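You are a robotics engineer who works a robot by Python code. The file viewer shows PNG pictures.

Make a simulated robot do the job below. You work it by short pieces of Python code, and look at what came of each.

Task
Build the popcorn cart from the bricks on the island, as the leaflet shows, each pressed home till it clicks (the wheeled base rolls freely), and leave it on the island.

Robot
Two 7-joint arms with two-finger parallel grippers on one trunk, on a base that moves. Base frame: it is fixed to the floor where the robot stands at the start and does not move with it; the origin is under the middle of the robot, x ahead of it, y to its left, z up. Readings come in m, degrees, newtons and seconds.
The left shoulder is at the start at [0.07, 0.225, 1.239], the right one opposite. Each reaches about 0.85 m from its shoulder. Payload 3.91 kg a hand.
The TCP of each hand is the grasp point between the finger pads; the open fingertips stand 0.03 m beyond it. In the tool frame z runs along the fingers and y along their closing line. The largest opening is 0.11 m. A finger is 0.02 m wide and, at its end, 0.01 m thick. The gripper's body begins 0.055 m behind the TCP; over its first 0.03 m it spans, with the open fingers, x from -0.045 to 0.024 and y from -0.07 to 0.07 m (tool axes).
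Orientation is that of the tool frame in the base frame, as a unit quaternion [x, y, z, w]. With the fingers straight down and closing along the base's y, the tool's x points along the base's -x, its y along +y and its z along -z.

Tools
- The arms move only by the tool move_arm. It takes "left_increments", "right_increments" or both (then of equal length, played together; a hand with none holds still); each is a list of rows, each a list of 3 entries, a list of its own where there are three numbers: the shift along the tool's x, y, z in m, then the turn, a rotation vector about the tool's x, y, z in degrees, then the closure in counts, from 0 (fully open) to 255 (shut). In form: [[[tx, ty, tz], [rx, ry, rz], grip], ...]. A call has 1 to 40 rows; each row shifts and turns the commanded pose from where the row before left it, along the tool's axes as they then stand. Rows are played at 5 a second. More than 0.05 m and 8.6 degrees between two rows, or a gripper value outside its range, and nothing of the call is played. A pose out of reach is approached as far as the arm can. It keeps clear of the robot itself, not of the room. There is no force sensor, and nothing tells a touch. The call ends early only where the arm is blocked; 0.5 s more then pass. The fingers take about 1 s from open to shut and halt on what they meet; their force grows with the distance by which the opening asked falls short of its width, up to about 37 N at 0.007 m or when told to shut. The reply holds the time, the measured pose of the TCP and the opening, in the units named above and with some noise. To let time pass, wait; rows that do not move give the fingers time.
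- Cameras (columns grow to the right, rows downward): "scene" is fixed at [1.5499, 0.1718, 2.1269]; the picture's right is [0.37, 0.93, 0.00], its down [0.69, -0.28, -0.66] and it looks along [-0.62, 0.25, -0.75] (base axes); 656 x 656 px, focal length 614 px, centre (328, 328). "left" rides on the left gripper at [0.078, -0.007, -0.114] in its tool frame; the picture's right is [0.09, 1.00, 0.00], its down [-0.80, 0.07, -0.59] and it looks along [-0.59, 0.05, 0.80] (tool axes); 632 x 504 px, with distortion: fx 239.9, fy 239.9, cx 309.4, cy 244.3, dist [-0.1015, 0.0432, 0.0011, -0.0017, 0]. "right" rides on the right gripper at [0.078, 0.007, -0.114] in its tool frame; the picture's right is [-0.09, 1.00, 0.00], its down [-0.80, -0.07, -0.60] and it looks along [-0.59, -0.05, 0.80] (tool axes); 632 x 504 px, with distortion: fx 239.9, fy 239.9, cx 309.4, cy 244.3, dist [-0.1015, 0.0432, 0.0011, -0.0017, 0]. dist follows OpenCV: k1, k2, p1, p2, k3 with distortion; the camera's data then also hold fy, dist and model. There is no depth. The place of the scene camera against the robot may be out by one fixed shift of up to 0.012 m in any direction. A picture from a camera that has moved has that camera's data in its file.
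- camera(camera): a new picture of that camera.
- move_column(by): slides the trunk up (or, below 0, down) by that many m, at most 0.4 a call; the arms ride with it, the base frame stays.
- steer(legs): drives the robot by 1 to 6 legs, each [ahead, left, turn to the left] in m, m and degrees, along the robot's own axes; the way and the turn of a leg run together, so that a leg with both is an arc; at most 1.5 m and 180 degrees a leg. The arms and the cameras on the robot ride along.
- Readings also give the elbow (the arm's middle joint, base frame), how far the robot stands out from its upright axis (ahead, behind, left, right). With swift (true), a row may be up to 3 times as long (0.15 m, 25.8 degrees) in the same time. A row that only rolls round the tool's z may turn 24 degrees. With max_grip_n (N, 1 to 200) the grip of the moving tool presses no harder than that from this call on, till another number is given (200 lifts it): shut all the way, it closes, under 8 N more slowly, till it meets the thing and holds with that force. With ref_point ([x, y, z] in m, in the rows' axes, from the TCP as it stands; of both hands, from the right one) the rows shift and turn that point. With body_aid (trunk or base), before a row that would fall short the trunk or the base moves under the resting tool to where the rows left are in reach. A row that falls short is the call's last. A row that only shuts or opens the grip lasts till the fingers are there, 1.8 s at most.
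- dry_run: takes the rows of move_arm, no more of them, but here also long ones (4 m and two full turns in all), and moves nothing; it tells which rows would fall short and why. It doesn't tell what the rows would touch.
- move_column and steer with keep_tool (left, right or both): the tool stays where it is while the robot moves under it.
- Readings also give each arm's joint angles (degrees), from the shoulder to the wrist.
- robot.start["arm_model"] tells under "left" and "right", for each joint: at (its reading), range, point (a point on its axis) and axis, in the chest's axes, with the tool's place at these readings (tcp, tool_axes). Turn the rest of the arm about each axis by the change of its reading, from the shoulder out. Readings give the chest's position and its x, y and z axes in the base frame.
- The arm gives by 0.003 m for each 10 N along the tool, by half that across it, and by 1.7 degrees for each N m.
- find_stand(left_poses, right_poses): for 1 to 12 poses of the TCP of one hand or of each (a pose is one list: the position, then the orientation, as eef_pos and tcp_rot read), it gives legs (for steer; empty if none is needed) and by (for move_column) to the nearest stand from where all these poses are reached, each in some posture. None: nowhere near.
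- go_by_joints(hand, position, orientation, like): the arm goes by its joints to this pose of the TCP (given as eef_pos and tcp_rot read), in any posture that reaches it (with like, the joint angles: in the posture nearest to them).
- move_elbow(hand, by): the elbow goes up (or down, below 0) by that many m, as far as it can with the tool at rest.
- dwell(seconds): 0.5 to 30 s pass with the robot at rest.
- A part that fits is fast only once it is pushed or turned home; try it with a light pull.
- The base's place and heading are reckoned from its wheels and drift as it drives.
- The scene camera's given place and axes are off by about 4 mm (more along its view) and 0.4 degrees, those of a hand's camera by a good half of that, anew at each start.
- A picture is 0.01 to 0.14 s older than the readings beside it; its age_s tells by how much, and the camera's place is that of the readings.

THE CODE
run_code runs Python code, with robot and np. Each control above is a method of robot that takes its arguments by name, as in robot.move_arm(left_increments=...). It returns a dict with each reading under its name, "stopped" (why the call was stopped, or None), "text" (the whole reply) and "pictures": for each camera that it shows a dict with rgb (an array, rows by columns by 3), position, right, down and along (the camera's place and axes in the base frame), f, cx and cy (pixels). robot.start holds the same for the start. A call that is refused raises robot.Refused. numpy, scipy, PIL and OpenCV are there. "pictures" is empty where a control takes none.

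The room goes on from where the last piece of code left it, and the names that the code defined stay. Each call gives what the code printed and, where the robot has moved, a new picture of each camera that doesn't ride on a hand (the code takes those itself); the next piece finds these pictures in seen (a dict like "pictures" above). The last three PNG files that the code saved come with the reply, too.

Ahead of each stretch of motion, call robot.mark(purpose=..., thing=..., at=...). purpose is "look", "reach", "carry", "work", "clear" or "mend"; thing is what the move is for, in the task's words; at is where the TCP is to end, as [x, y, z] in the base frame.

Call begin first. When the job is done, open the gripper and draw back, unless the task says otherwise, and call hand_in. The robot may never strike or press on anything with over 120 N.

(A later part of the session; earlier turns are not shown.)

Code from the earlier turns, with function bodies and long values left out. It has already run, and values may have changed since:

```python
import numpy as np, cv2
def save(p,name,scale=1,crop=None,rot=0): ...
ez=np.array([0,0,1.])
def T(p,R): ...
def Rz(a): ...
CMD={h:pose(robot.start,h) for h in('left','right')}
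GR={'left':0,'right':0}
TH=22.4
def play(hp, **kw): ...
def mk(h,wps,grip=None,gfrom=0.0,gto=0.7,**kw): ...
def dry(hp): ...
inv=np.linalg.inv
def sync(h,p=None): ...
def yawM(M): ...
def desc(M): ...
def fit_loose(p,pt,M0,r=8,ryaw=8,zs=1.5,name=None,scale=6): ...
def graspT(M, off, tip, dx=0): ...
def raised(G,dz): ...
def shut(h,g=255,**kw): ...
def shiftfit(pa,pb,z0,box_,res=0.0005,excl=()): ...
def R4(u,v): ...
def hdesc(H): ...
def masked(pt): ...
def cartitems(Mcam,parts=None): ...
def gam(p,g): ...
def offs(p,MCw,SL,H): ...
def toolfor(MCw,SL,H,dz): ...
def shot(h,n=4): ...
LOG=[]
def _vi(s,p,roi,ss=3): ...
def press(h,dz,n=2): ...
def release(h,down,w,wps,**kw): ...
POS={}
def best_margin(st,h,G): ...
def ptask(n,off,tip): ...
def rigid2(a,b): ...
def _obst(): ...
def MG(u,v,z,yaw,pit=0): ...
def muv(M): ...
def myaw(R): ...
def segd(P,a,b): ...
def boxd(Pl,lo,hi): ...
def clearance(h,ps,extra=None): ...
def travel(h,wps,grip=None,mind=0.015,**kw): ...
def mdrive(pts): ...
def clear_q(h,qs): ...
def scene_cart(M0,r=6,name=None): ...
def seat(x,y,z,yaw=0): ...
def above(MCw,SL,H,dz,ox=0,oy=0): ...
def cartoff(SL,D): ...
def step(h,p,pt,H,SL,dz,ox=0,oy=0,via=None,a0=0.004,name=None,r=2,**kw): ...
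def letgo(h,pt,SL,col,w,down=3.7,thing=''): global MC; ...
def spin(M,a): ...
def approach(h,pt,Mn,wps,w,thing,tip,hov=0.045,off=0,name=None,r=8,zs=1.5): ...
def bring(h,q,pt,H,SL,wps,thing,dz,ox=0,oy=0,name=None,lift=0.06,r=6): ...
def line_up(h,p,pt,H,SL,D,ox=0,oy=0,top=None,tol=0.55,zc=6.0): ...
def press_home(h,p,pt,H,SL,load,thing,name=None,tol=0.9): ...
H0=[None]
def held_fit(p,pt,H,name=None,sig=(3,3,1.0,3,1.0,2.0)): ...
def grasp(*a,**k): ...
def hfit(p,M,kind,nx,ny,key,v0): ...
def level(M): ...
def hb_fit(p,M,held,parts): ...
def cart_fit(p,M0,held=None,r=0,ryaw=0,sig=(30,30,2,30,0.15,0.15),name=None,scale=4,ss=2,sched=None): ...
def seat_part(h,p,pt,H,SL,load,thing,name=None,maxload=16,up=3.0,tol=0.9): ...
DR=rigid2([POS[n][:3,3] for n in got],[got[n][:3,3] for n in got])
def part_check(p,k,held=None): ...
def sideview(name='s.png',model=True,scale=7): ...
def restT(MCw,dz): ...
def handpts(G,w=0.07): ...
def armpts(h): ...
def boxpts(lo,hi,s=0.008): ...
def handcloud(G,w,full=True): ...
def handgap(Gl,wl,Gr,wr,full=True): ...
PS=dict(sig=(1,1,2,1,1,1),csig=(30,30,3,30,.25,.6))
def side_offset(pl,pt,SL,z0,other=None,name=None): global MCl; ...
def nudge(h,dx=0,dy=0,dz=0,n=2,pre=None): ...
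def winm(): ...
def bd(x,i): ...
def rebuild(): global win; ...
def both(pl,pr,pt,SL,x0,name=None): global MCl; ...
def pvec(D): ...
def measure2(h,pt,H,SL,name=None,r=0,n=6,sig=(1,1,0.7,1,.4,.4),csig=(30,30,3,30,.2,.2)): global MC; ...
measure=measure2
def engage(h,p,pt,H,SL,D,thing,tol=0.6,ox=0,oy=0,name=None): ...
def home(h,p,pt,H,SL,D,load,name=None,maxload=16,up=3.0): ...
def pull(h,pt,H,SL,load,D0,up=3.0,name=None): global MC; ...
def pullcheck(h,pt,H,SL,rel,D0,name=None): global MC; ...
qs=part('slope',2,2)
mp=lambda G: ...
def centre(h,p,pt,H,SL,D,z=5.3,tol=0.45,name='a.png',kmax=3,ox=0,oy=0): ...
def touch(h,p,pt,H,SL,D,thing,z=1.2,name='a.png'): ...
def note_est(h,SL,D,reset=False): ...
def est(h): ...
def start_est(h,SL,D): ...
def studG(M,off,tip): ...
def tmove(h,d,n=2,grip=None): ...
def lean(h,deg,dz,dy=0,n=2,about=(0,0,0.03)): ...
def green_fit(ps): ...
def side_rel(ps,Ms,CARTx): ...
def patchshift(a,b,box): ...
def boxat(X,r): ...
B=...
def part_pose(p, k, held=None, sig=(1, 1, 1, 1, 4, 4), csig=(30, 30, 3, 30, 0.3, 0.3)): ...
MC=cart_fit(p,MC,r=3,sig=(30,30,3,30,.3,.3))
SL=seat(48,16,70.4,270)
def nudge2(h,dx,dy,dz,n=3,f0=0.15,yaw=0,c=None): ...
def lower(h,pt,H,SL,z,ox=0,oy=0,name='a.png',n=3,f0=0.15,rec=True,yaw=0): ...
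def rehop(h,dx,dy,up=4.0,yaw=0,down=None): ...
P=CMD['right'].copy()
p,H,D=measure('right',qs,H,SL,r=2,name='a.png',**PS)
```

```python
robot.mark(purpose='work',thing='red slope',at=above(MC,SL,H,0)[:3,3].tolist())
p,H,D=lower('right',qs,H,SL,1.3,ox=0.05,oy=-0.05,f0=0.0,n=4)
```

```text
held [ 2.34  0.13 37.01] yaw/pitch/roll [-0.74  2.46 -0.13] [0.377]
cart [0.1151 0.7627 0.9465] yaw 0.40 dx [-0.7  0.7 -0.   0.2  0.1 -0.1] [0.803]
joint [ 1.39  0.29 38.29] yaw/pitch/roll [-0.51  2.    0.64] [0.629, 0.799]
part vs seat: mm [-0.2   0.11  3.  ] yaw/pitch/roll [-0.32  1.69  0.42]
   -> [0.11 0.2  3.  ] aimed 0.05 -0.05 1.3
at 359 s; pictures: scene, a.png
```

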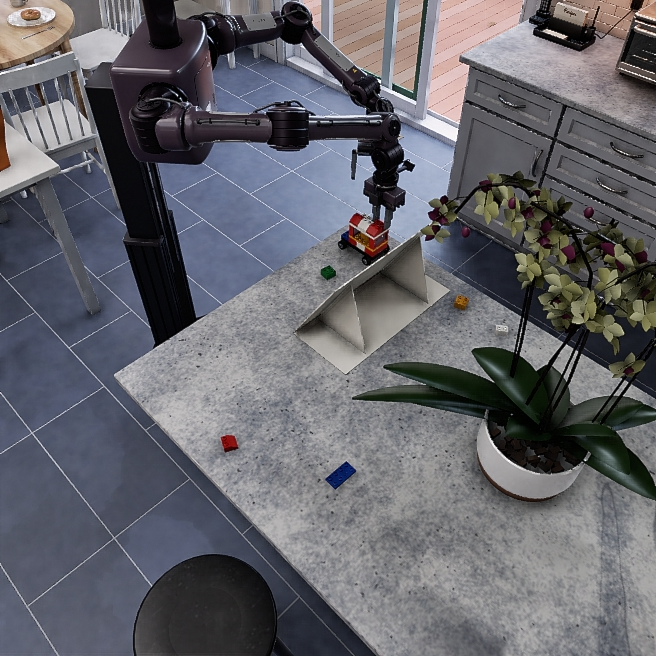

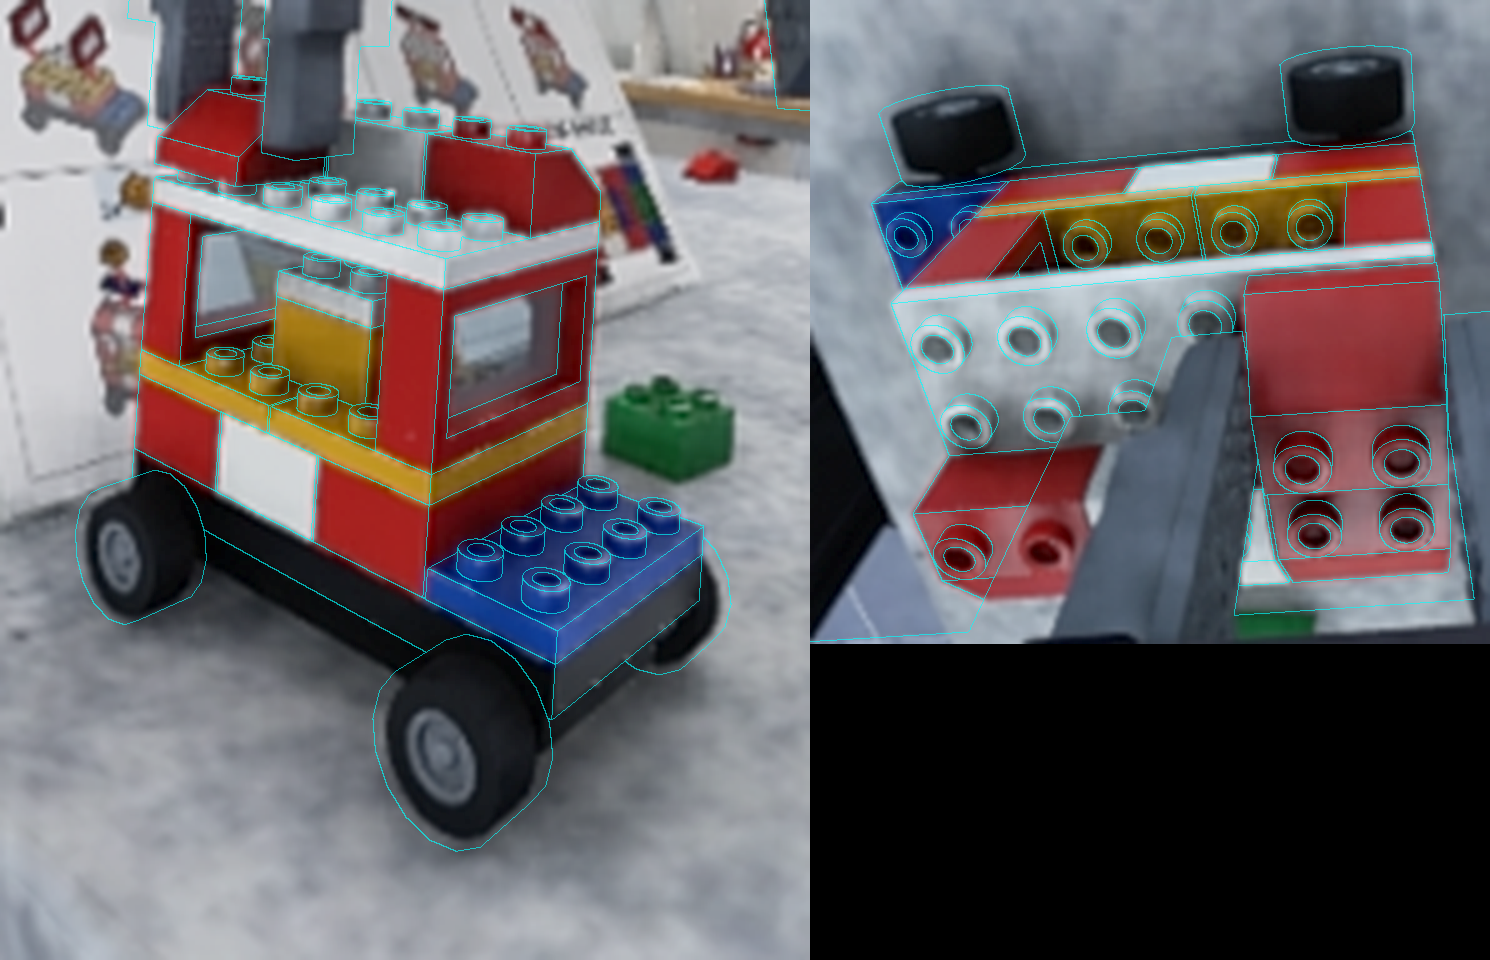

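```python
ok,p,H,D,load=home('right',p,qs,H,SL,D,8,name='a.png',maxload=12)
print(ok,load,cartoff(SL,D)); save(p,'b.png',7,(220,130,400,280))
k=-1; g=patchshift(LOG[-4]['ps'],LOG[k]['ps'],B['green']); print({n:(patchshift(LOG[-4]['ps'],LOG[k]['ps'],b)-g).round(1).tolist() for n,b in B.items() if n!='green'},g)
```

```text
right at [0.1635 0.7787 1.0551] err mm [0.7 1.8 7.9] rot err [ 0.25 -0.35 -0.15] open 0.0304 q [93.7, 3.1, -119.1, 50.8, -69.2, 20.7, -89.4] t 360.0
held [ 0.82  0.08 38.27] yaw/pitch/roll [-0.12 -0.09  0.25] [0.502]
cart [0.1157 0.7632 0.9468] yaw 0.41 dx [ 0.7  0.6  0.2  0.  -0.2 -0. ] [0.8]
joint [ 0.82 -0.06 38.51] yaw/pitch/roll [-0.42  0.75 -0.27] [0.665, 0.81]
part vs seat: mm [ 0.46 -0.31 -0.7 ] yaw/pitch/roll [-0.25  0.7  -0.48]
load 8 DROP 3.7
right at [0.1634 0.7778 1.0594] err mm [0.9 0.9 1.2] rot err [ 0.09 -0.39  0.01] open 0.0304 q [94.4, 3.8, -118.6, 52.5, -69.5, 20.2, -88.8] t 361.2
held [ 0.84  0.03 38.29] yaw/pitch/roll [-0.21  0.02  0.14] [0.491]
cart [0.1156 0.7623 0.9511] yaw 0.49 dx [ 0.1  0.1 -0.2  0.1 -0.2 -0.1] [0.792]
joint [ 0.74 -0.06 38.51] yaw/pitch/roll [-0.24  0.35 -0.19] [0.644, 0.802]
part vs seat: mm [ 0.54 -0.3  -0.65] yaw/pitch/roll [-0.08  0.29 -0.42]
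HOLDS
True 8 [-0.297  -0.5409 -0.6501]
{'frontwheel': [-0.8, 2.5], 'rearwheel': [-0.5, 1.5], 'blue': [-0.3, 2.1], 'wall': [-0.4, 2.1]} [0.08 0.01]
at 361 s; pictures: scene, a.png, b.png
```

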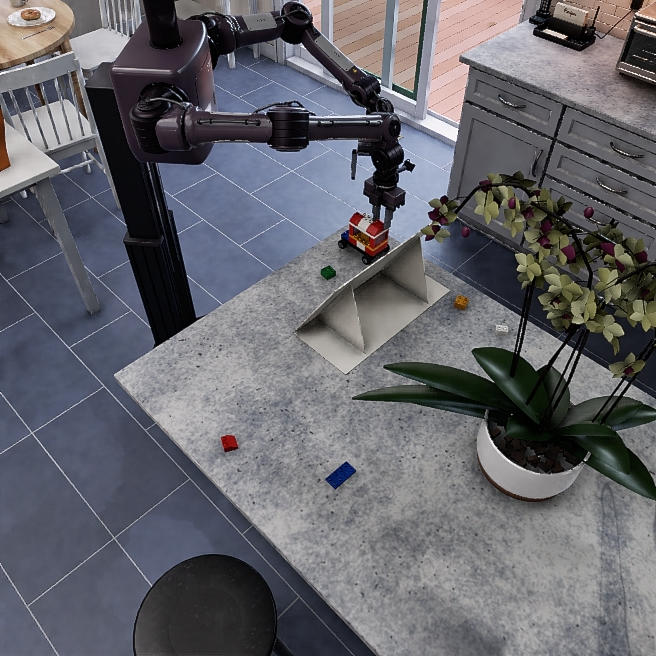

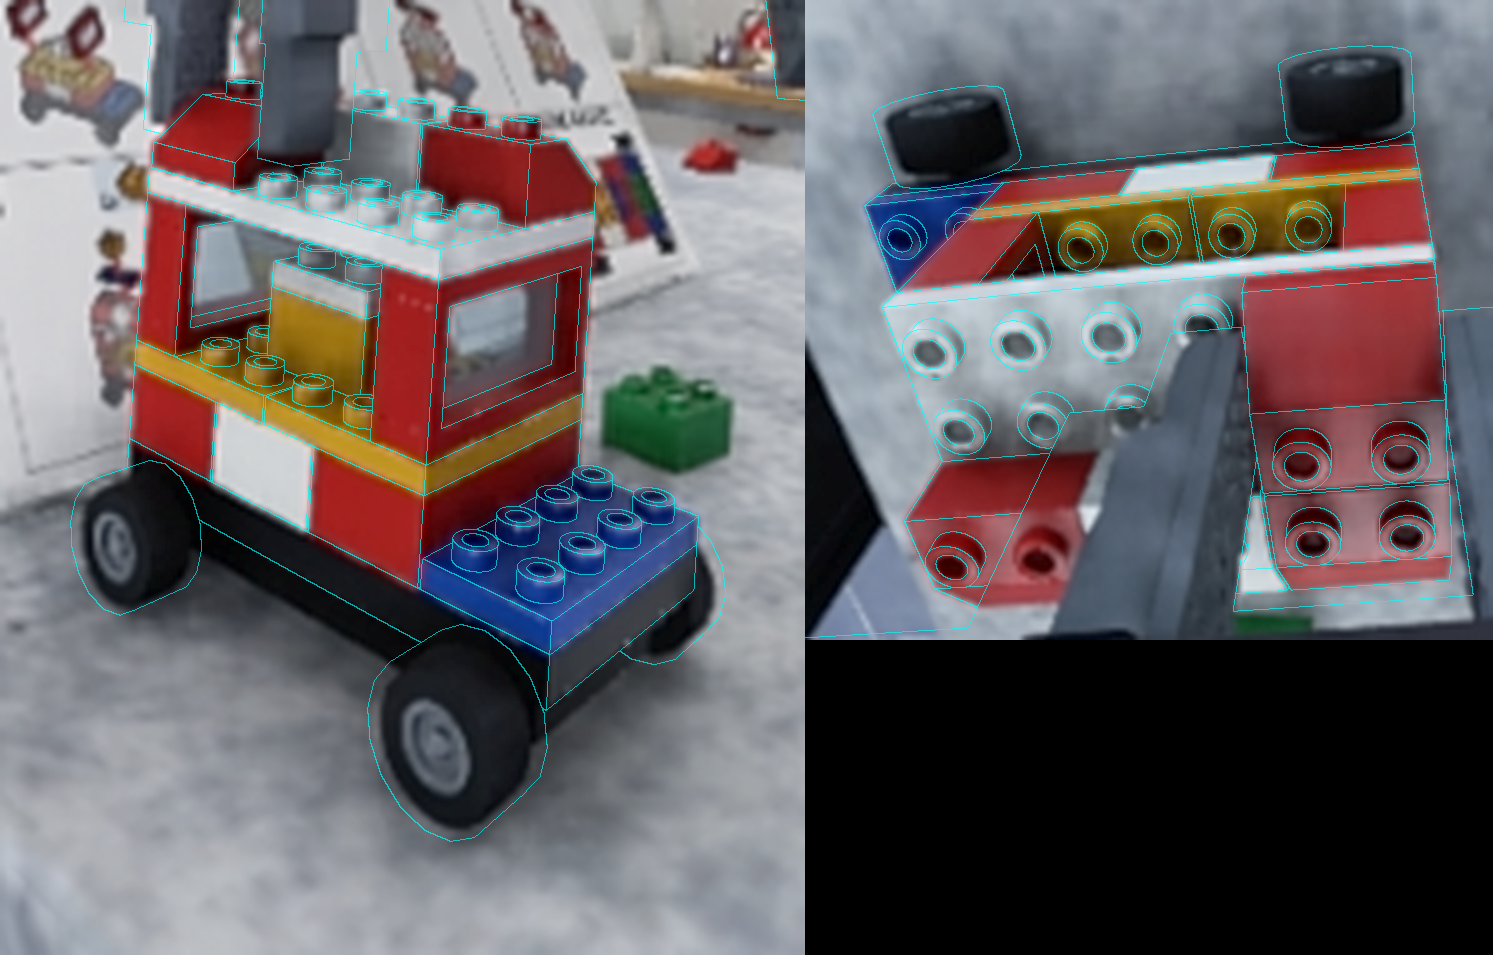

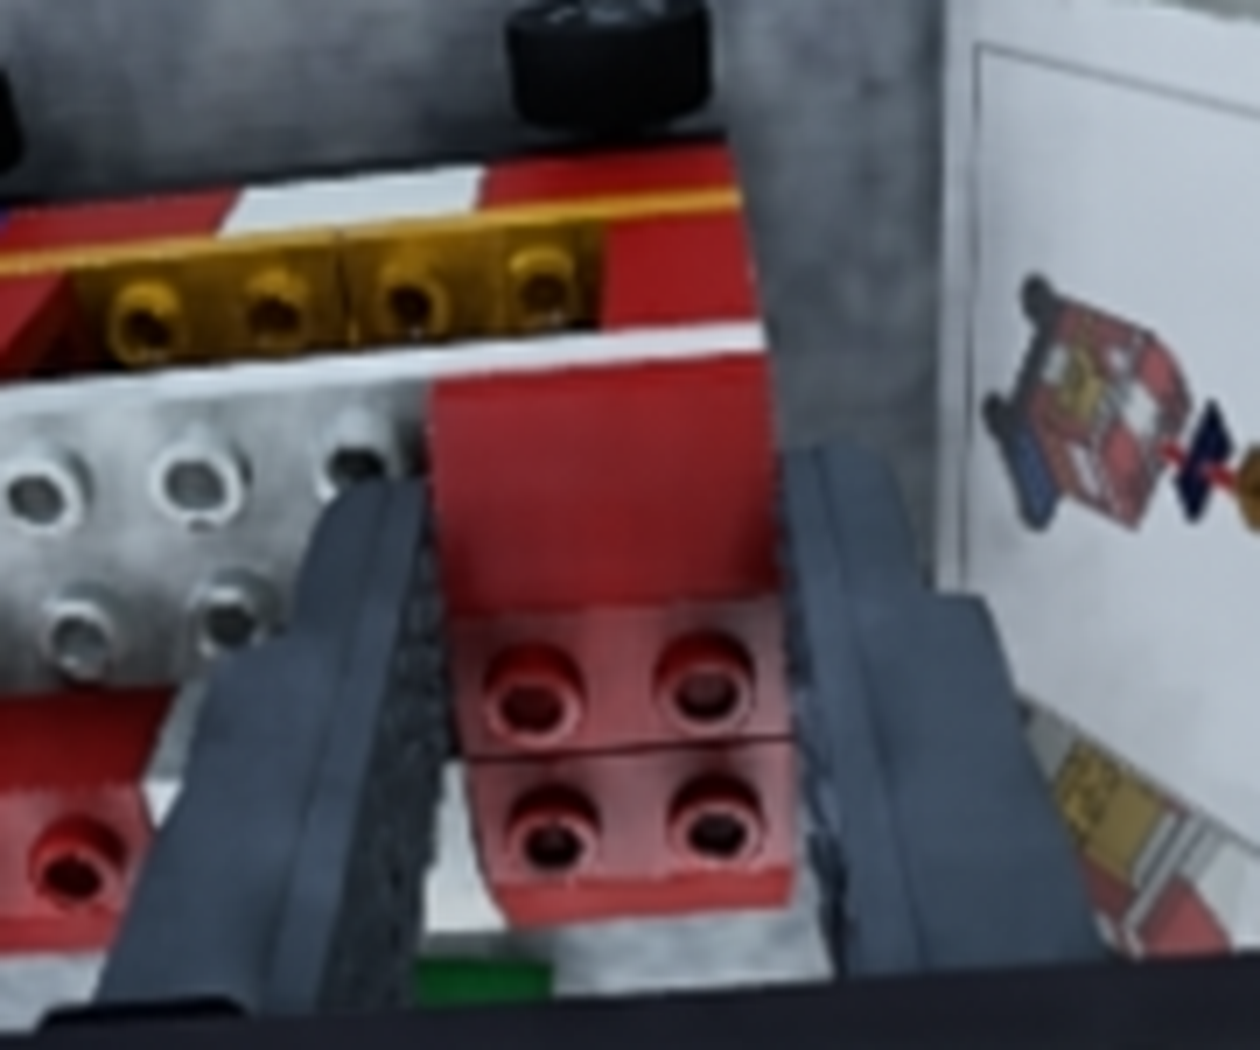

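```python
p=letgo('right',qs,SL,'red',0.046,down=2.2,thing='red slope')
Mn=DR@POS['s4']; G=graspT(Mn,0,0.045); print(mp(G))
wps=[raised(CMD['right'],0.05),MG(0.13,0.62,1.105,264),MG(0.13,0.40,1.09,256),MG(0.22,0.22,1.06,250)]
ps_,gs_=mk('right',wps+[raised(G,0.02),G,graspT(Mn,0,0.006)],blend=0.04); print(len(ps_),clearance('right',ps_),dry({'right':(ps_,gs_)}))
```

```text
cart [0.1151 0.7615 0.9468] yaw 0.50 dx [-0.5 -0.8  0.1  0.1 -0.1 -0.1] [0.803]
(array([0.3627, 0.0779, 0.9897]), np.float64(0.9897), np.float64(-113.2))
25 (np.float64(0.143), np.float64(0.041), np.float64(0.0), array([  74.,   76., -129.,   41.,  -44.,   35., -134.])) every row is in reach
at 363 s; pictures: scene
```

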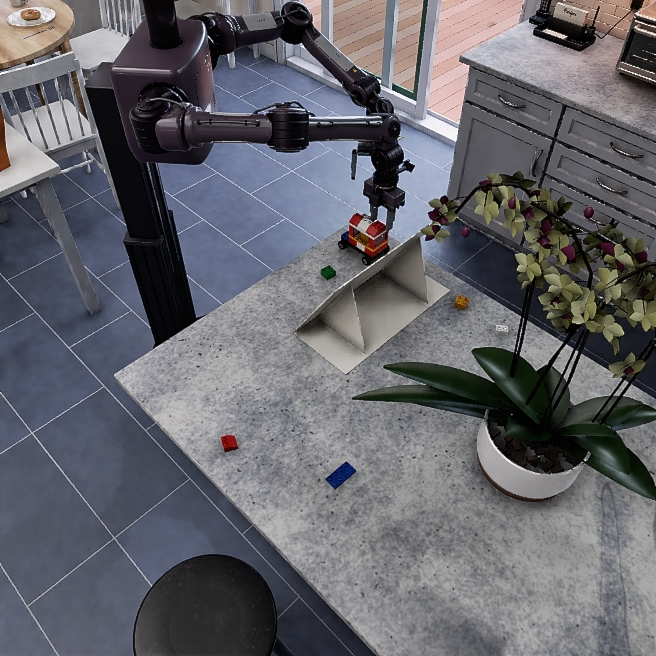

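```python
wps=[raised(CMD['right'],0.062),MG(0.13,0.62,1.11,264),MG(0.13,0.40,1.09,256),MG(0.22,0.22,1.06,250)]
ps_,gs_=mk('right',wps+[raised(G,0.02),G],blend=0.04); print([np.round((inv(CMD['right'])@k)[:3,3]*1e3,1) for k in ps_[:5]])
p,M=approach('right',qs,Mn,wps,0.054,'red slope',0.0068,off=0,name='a.png')
print(mp(M)[0],round(yawM(inv(DR)@M)-TH,1))
```

```text
[array([ -0. ,  -0.1, -11.9]), array([ -1.1,  -0.5, -34.5]), array([-16.1,  -3.5, -54.2]), array([-50.1, -10.3, -59.3]), array([-90.9, -18.2, -57.1])]
rows 24 clear (np.float64(0.143), np.float64(0.041), np.float64(0.0), array([  84.,   80., -128.,   44.,  -56.,   29., -143.]))
right at [0.3623 0.0585 0.9923] err mm [ 0.8 -0.4  2.6] rot err [-0.08  0.08 -0.21] open 0.0541 q [70.2, 80.8, -106.9, 41.3, -61.5, 24.2, -148.8] t 368.6
fit [0.3615 0.0602 0.9145] yaw -113.90 dx [-0.81 -0.59 -0.17 -0.58] sg [0.08 0.04 0.21 0.13] [0.777]
[0.3625 0.0789 0.9145] -113.8
at 369 s; pictures: scene, a.png
```

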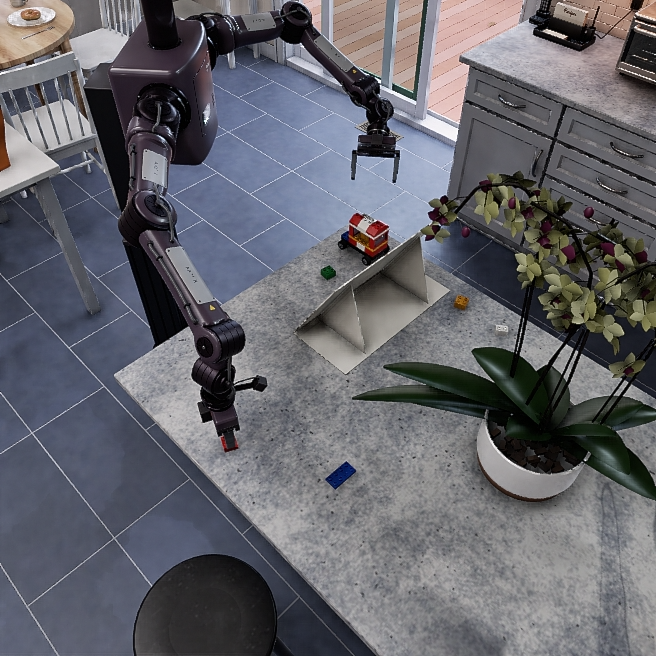

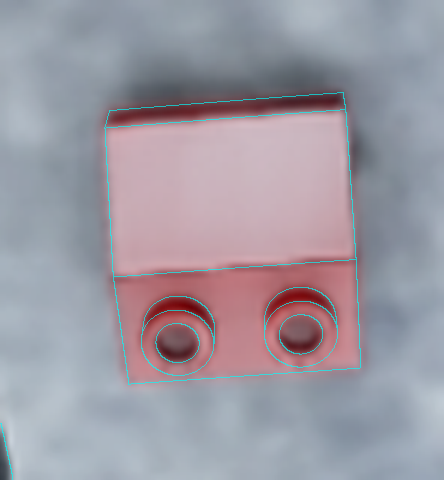

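```python
p_s4=p
q,H=grasp('right',p,M,qs,0,0.0068,dx=-0.001,name='b.png')
assert 35.0<H[2,3]*1e3<40 and abs(q['open']-0.0304)<0.001
SL=seat(-16,16,70.4,270); G=above(MC,SL,H,14,0,5); gaps=(handgap(CMD['left'],0.1,G,0.03),handgap(CMD['left'],0.1,above(MC,SL,H,46,0,6),0.03)); print(mp(G),gaps); assert min(gaps)>0.03
wps=[MG(0.20,0.22,1.07,252),MG(0.11,0.45,1.10,260),above(MC,SL,H,48,0,-50),above(MC,SL,H,46,0,6)]
sync('right',q); robot.mark(purpose='carry',thing='red slope',at=above(MC,SL,H,0)[:3,3].tolist())
travel('right',[raised(CMD['right'],0.05)]+wps+[G],blend=0.025)
p,H,D=measure('right',qs,H,SL,r=6,name='a.png'); print(cartoff(SL,D)); start_est('right',SL,D)
```

```text
right at [0.3597 0.0588 0.9505] err mm [-1.1 -0.9 -0.8] rot err [ 0.08 -0.41  0.04] open 0.0305 q [61.1, 76.7, -106.9, 38.3, -52.6, 28.9, -142.9] t 370.7
fit [0.3593 0.0579 0.9147] yaw -114.15 dx [ 2.06 -0.19  0.13 -0.24] sg [0.12 0.07 0.25 0.19] [0.534]
in hand [-1.06 -0.19 35.84] yaw/pitch/roll [-0.32 -0.06 -0.22]
(array([0.0985, 0.8017, 1.067 ]), np.float64(1.067), np.float64(-89.1)) (np.float64(0.055), np.float64(0.071))
rows 25 clear (np.float64(0.17), np.float64(0.078), np.float64(0.0), array([  92.,    3., -109.,   60.,  -75.,   11.,  -82.]))
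right at [0.1009 0.7856 1.0668] err mm [ 1.2  2.8 -0.2] rot err [-0.18  0.16 -0.38] open 0.0305 q [96.7, 3.7, -116.1, 64.2, -69.4, 16.6, -77.9] t 377.1
held [-1.29 -0.5  36.43] yaw/pitch/roll [-0.05  0.01 -0.16] [0.268]
cart [0.1147 0.7627 0.9465] yaw 0.51 dx [-0.3  1.2 -0.3  0.   0.1  0. ] [0.769]
joint [ 1.06 -0.1  36.55] yaw/pitch/roll [-0.74 -0.26 -0.43] [0.659, 0.786]
part vs seat: mm [-7.95  2.45 13.26] yaw/pitch/roll [-0.71 -0.42 -0.44]
[ 2.4463  7.9533 13.2622]
at 377 s; pictures: scene, b.png, a.png
```

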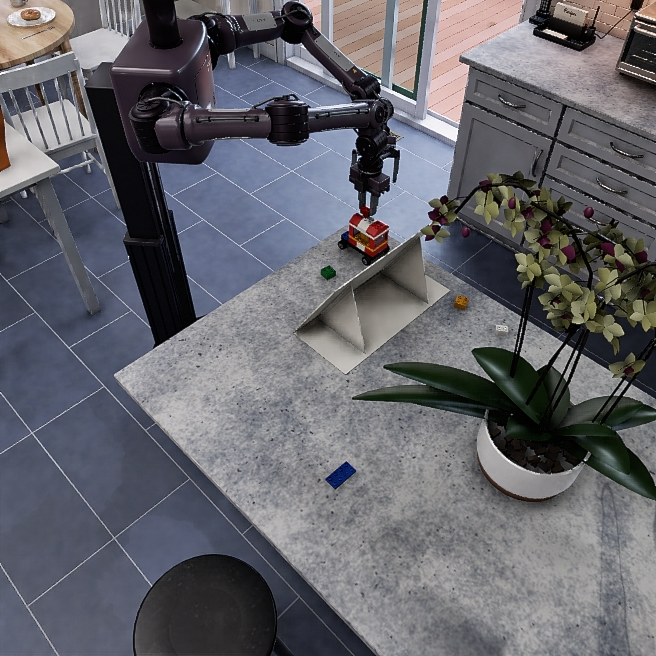

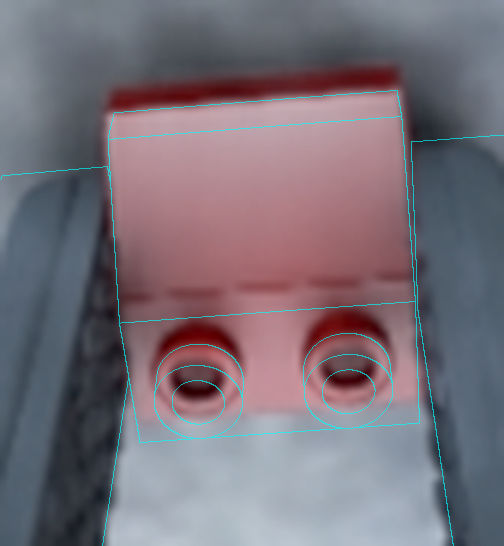

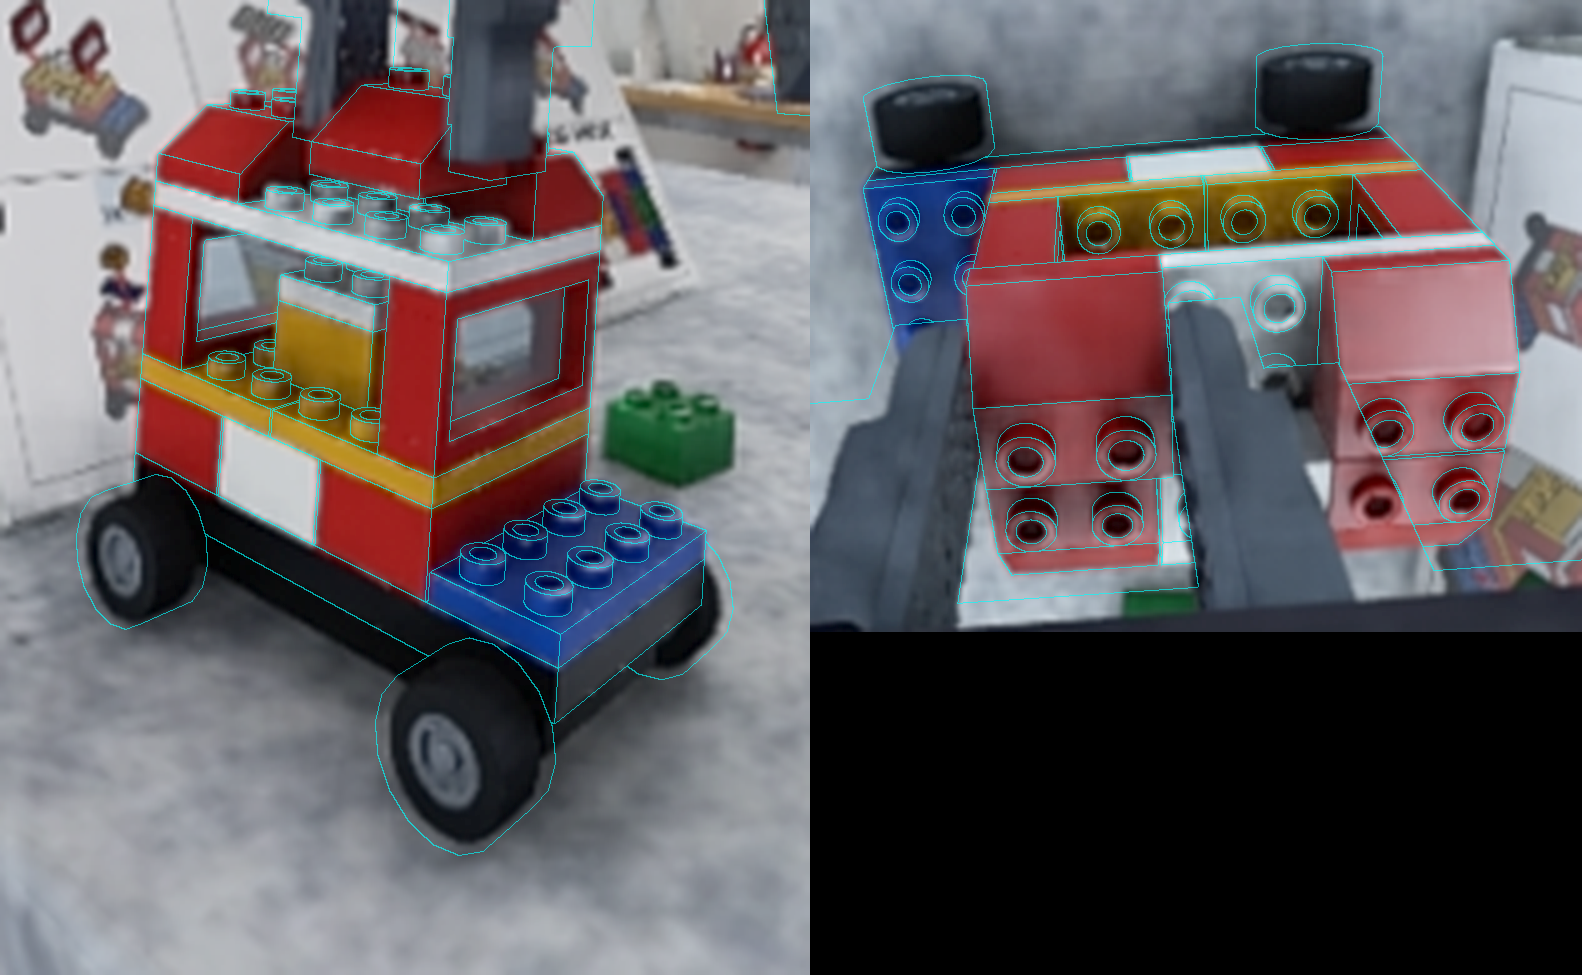

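```python
H0[0]=H.copy()
p,H,D=measure('right',qs,H,SL,r=2,**PS); print(cartoff(SL,D)); start_est('right',SL,D)
assert abs(H[0,3]-0.00106)<0.0006
p,H,D=lower('right',qs,H,SL,6.3,oy=0.5,f0=0.3,yaw=0.5); print(est('right'))
```

```text
held [ 1.56 -0.05 36.74] yaw/pitch/roll [ 0.03  1.29 -0.02] [0.37]
cart [0.1147 0.7627 0.9465] yaw 0.49 dx [-0.1 -0.  -0.1  0.   0.1  0. ] [0.799]
joint [ 2.   -0.25 36.03] yaw/pitch/roll [-0.48  1.1  -0.8 ] [0.661, 0.799]
part vs seat: mm [-8.89  2.3  13.72] yaw/pitch/roll [-0.46  0.94 -0.81]
[ 2.3038  8.8948 13.7237]
Traceback (most recent call last):
  File "code147", line 3, in <module>
    assert abs(H[0,3]-0.00106)<0.0006
           ^^^^^^^^^^^^^^^^^^^^^^^^^^
AssertionError
at 377 s; pictures: none, as the robot has not moved
```

```python
Mq=level(q['tool']@H); Mq[2,3]=0.9147
Mq=fit_loose(q,qs,Mq,r=0.01,ryaw=0,zs=1.0,name='b.png'); Hq=inv(q['tool'])@Mq; print(hdesc(Hq))
H0[0]=Hq.copy()
for i in range(2):
    p,H,D=measure('right',qs,Hq,SL,r=2,name='a.png',sig=(1,1,1,1,.4,.4),csig=PS['csig']); print(cartoff(SL,D))
```

```text
fit [0.3607 0.0605 0.9149] yaw -113.87 dx [0.09 0.28 0.18 0.43] sg [0.08 0.04 0.16 0.12] [0.714]
[ 1.9   0.04 35.62] yaw/pitch/roll [-0.04 -0.06 -0.22]
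held [ 1.79 -0.05 36.07] yaw/pitch/roll [-0.24  0.39 -0.27] [0.358]
cart [0.1147 0.7627 0.9465] yaw 0.48 dx [-0.2 -0.  -0.2 -0.   0.1  0. ] [0.8]
joint [ 1.93 -0.07 35.93] yaw/pitch/roll [ 0.    0.52 -0.14] [0.661, 0.798]
part vs seat: mm [-8.83  2.48 13.83] yaw/pitch/roll [ 0.01  0.36 -0.16]
[ 2.4848  8.8332 13.8256]
held [ 1.77 -0.03 36.1 ] yaw/pitch/roll [-0.24  0.39 -0.23] [0.357]
cart [0.1147 0.7627 0.9465] yaw 0.48 dx [-0.2 -0.  -0.1 -0.   0.1  0. ] [0.8]
joint [ 1.93 -0.06 35.93] yaw/pitch/roll [ 0.02  0.49 -0.13] [0.661, 0.799]
part vs seat: mm [-8.82  2.49 13.81] yaw/pitch/roll [ 0.04  0.33 -0.13]
[ 2.4877  8.8192 13.8144]
at 377 s; pictures: b.png, a.png
```

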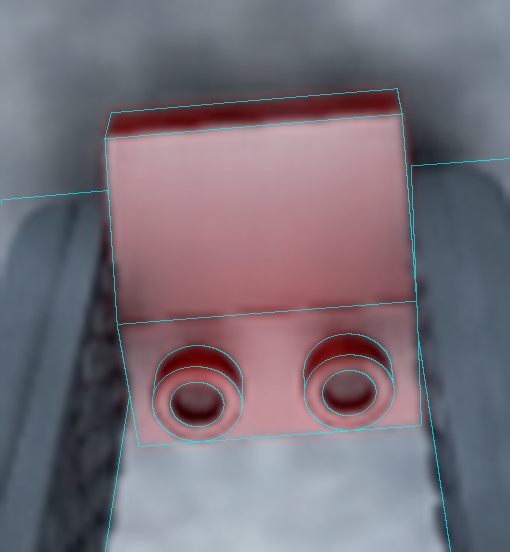

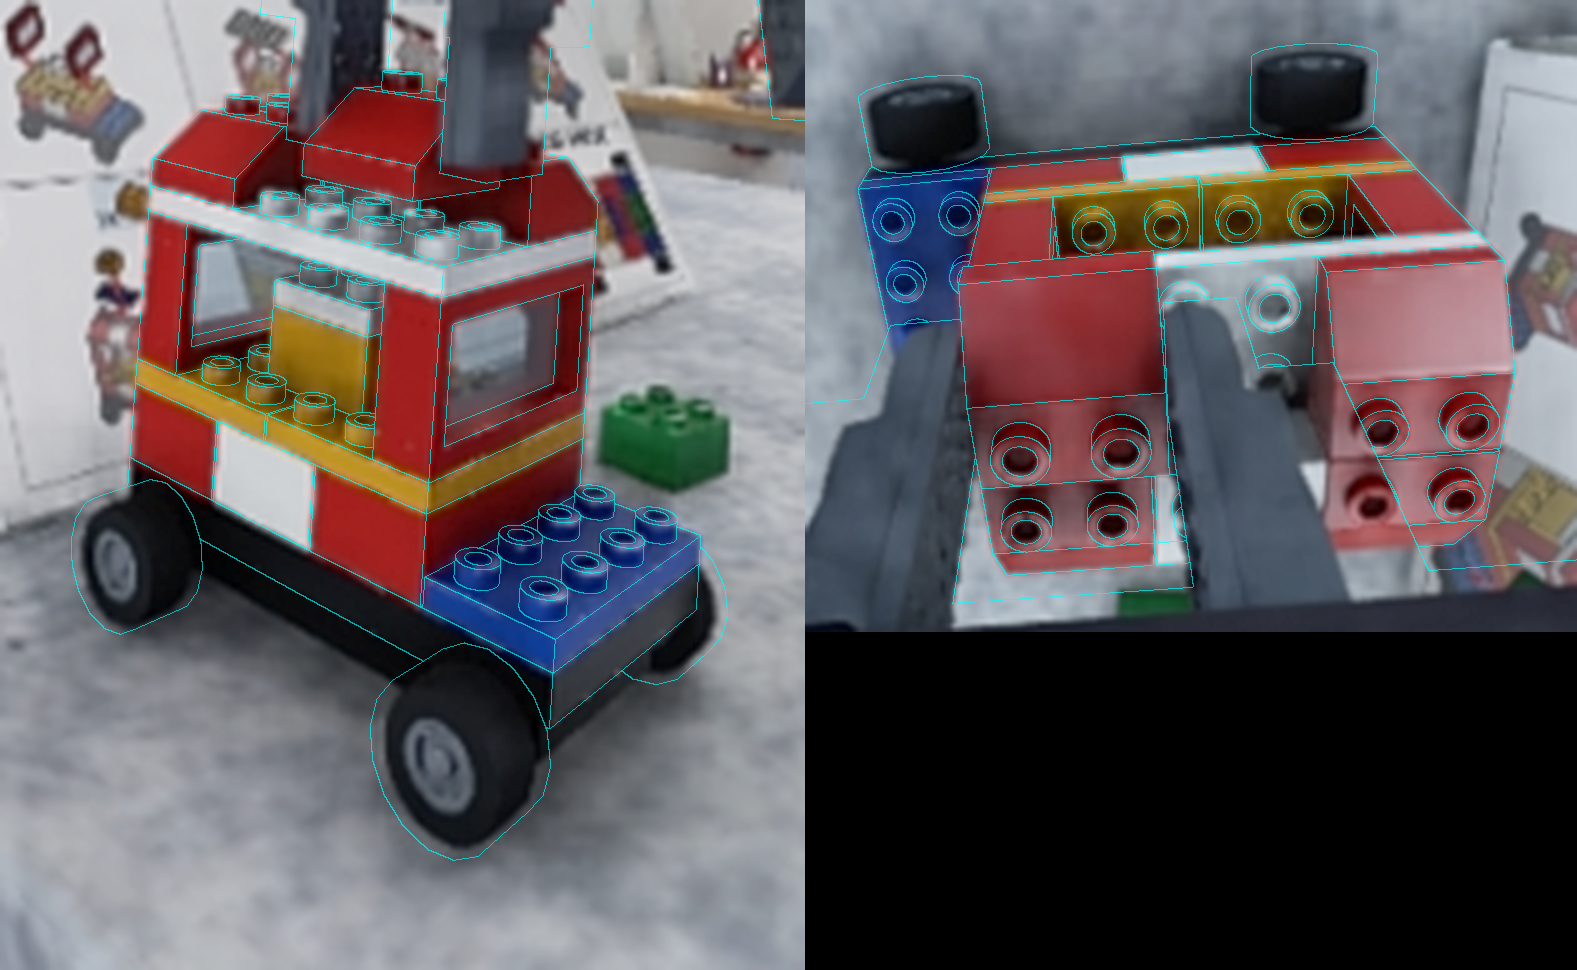

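```python
PS['sig']=(1,1,1.5,1,.6,.6)
start_est('right',SL,D)
p,H,D=lower('right',qs,H,SL,6.5,oy=0.8,f0=0.35,n=3); print(est('right'))
```

```text
held [ 2.76  0.07 34.9 ] yaw/pitch/roll [-0.29  1.16 -0.2 ] [0.342]
cart [0.1144 0.7619 0.9481] yaw 0.37 dx [-0.5 -0.8  1.4 -0.1 -0.   0. ] [0.795]
joint [ 1.93 -0.06 36.17] yaw/pitch/roll [-0.11  1.1  -0.16] [0.68, 0.807]
part vs seat: mm [-1.08 -0.7   5.89] yaw/pitch/roll [-0.04  0.85  0.01]
   -> [-0.7   1.08  5.89] aimed 0 0.8 6.5
[-0.463   0.9857  6.091 ]
at 378 s; pictures: scene, a.png
```

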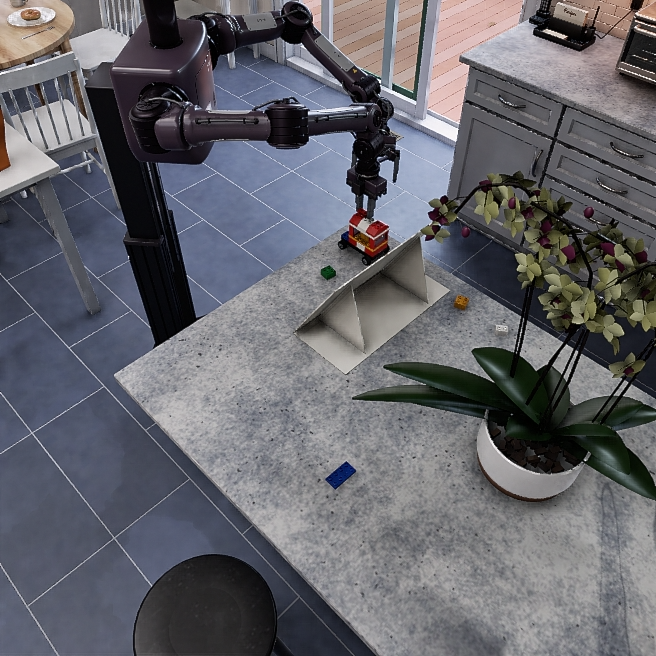

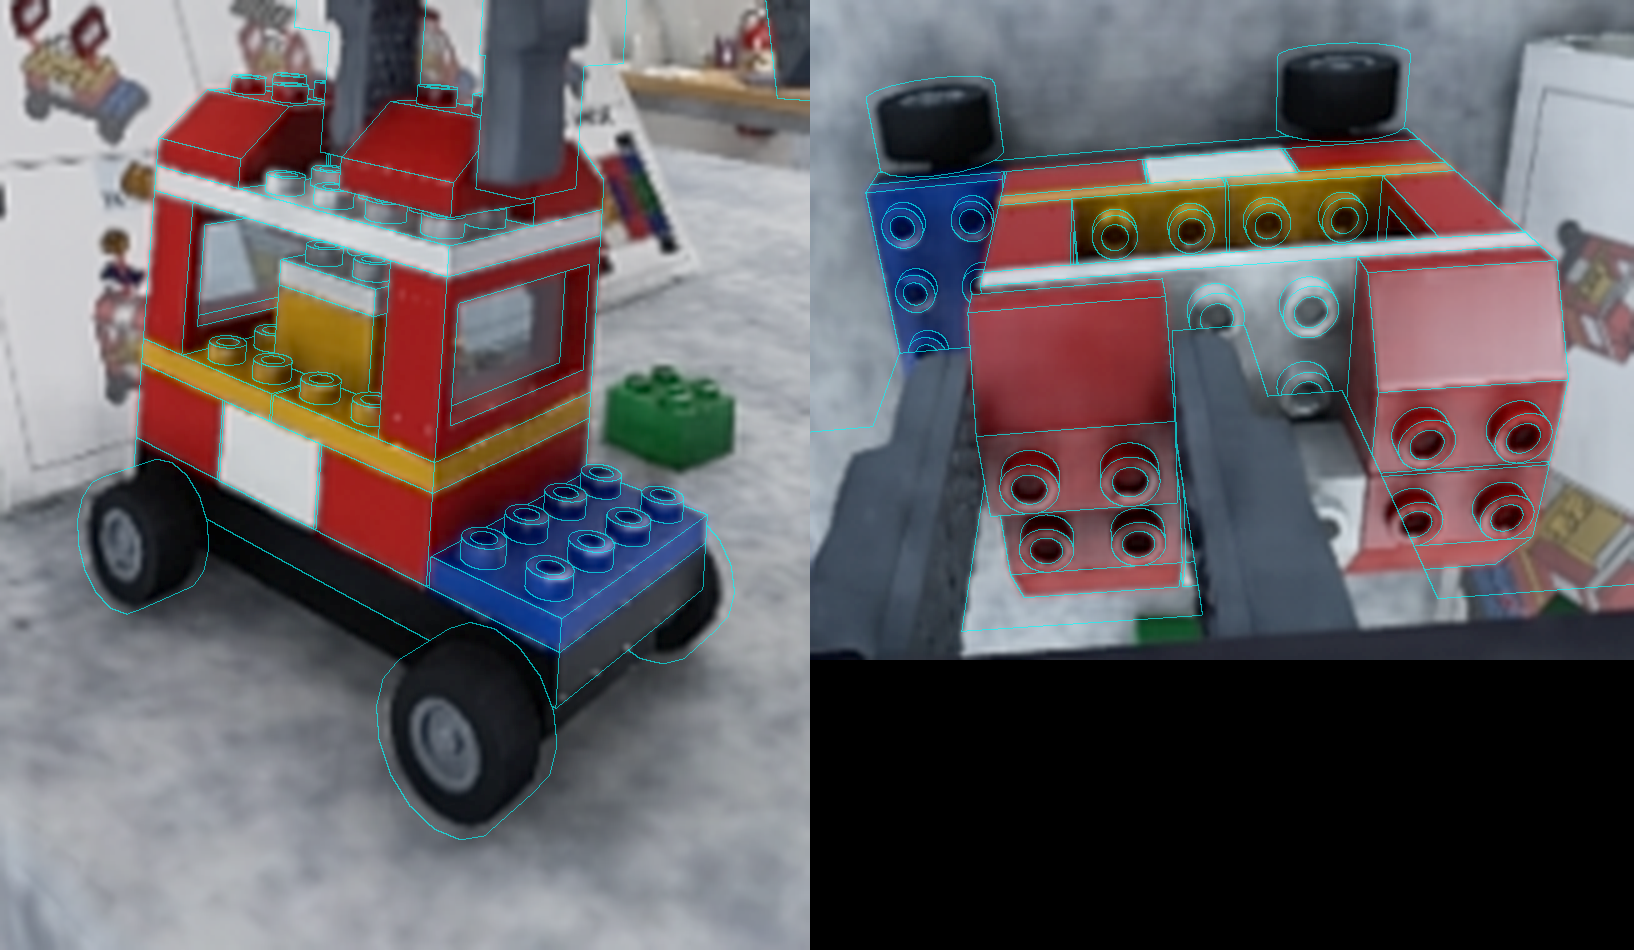

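```python
robot.mark(purpose='work',thing='red slope',at=above(MC,SL,H,0)[:3,3].tolist())
p,H,D=lower('right',qs,H,SL,1.4,ox=0.05,oy=-0.2,f0=0.0,n=4)
```

```text
held [ 1.78 -0.15 36.04] yaw/pitch/roll [-0.56  0.4  -0.59] [0.447]
cart [0.1145 0.7625 0.9464] yaw 0.49 dx [ 0.1  0.6 -1.7  0.1  0.  -0.1] [0.799]
joint [ 2.   -0.11 36.02] yaw/pitch/roll [-0.25  1.08 -0.34] [0.692, 0.8]
part vs seat: mm [0.27 1.08 3.93] yaw/pitch/roll [-0.19  0.98 -0.31]
   -> [ 1.08 -0.27  3.93] aimed 0.05 -0.2 1.4
at 379 s; pictures: scene, a.png
```

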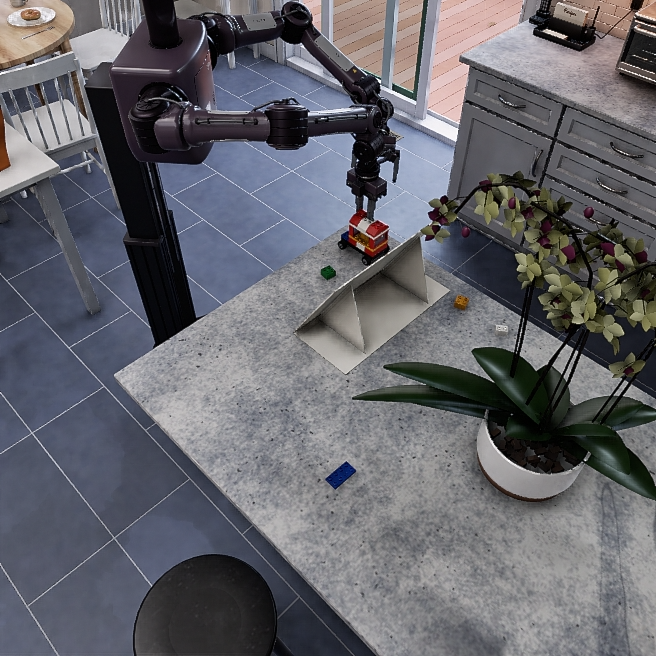

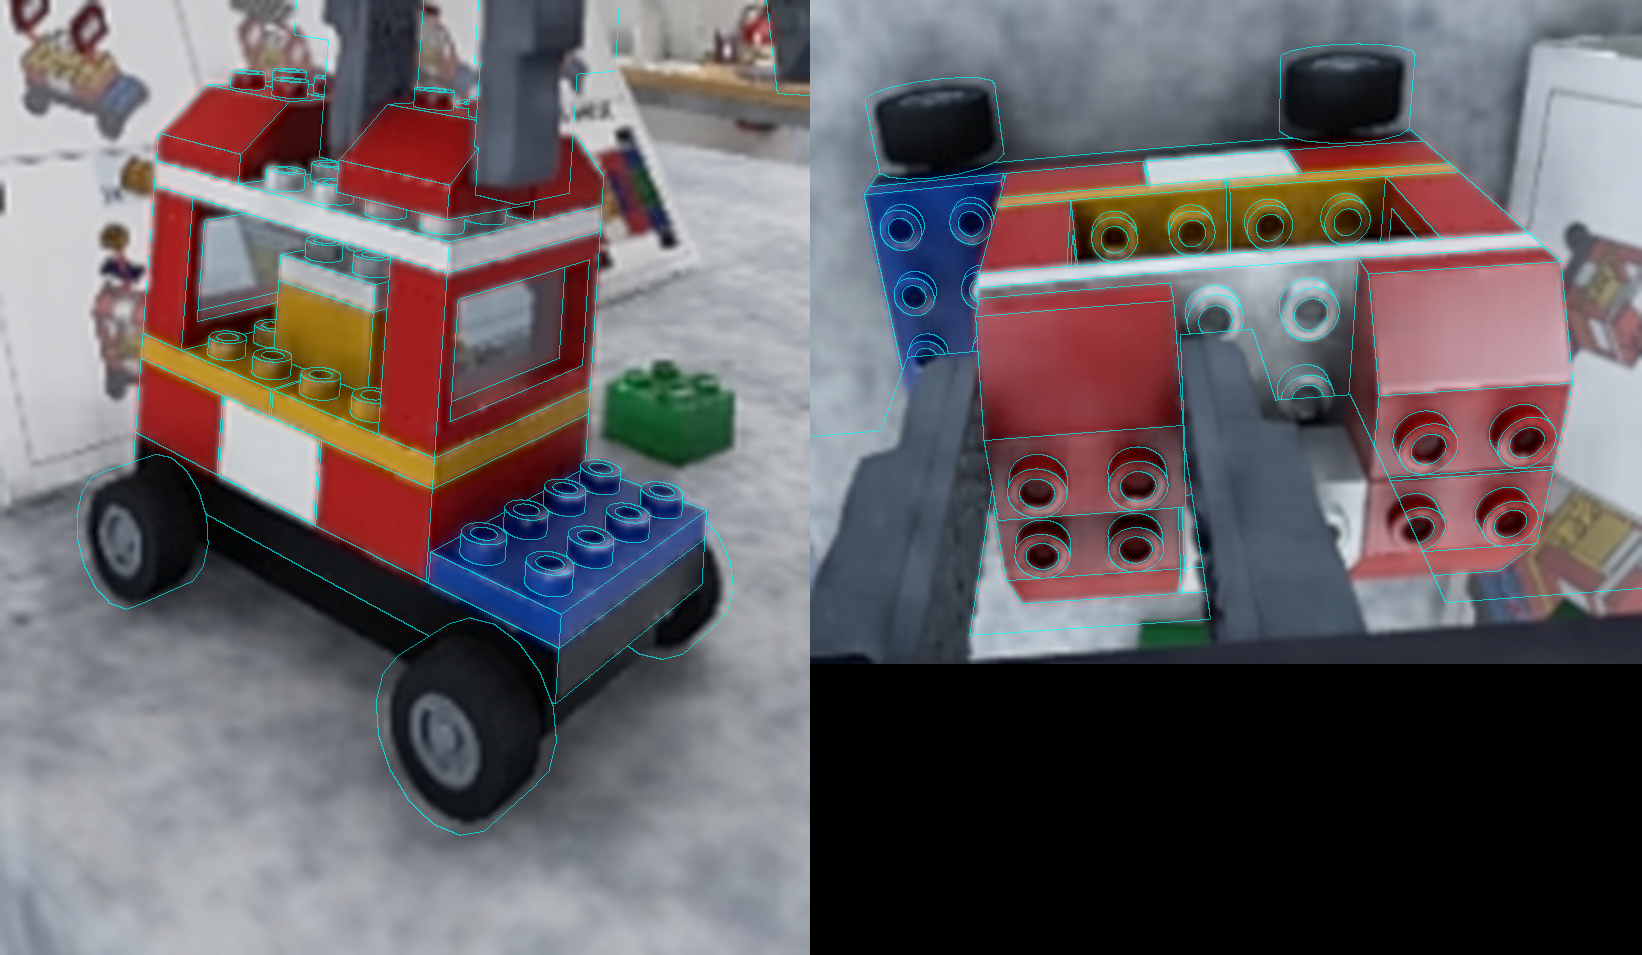

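```python
def rehop(h,dx,dy,up=5.5,yaw=0,down=None):
    d=MC[:3,:3]@np.array([dx,dy,0])*1e-3; P=CMD[h].copy(); R=Rz(yaw); down=up if down is None else down
    Q=lambda z,f:T(P[:3,3]+f*d+ez*z*1e-3,(R if f else np.eye(3))@P[:3,:3])
    ps=[Q(up*0.6,0),Q(up,0),Q(up,1),Q(up-down*0.3,1),Q(up-down*0.65,1),Q(up-down,1)]; play({h:(ps,[GR[h]]*len(ps))})
robot.mark(purpose='mend',thing='red slope',at=above(MC,SL,H,0)[:3,3].tolist())
rehop('right',-0.7,0.05,up=5.6)
p,H,D=measure('right',qs,H,SL,r=2,name='a.png',**PS); print(cartoff(SL,D))
```

```text
held [ 2.42 -0.01 35.17] yaw/pitch/roll [-0.28  0.54 -0.3 ] [0.331]
cart [0.1123 0.7627 0.9464] yaw 0.38 dx [-2.3  0.3 -0.1 -0.2  0.   0. ] [0.797]
joint [ 2.08 -0.04 35.79] yaw/pitch/roll [-0.25  0.67 -0.28] [0.689, 0.803]
part vs seat: mm [-0.24  1.11  4.2 ] yaw/pitch/roll [-0.16  0.52 -0.15]
[1.1132 0.2427 4.2005]
at 381 s; pictures: scene, a.png
```

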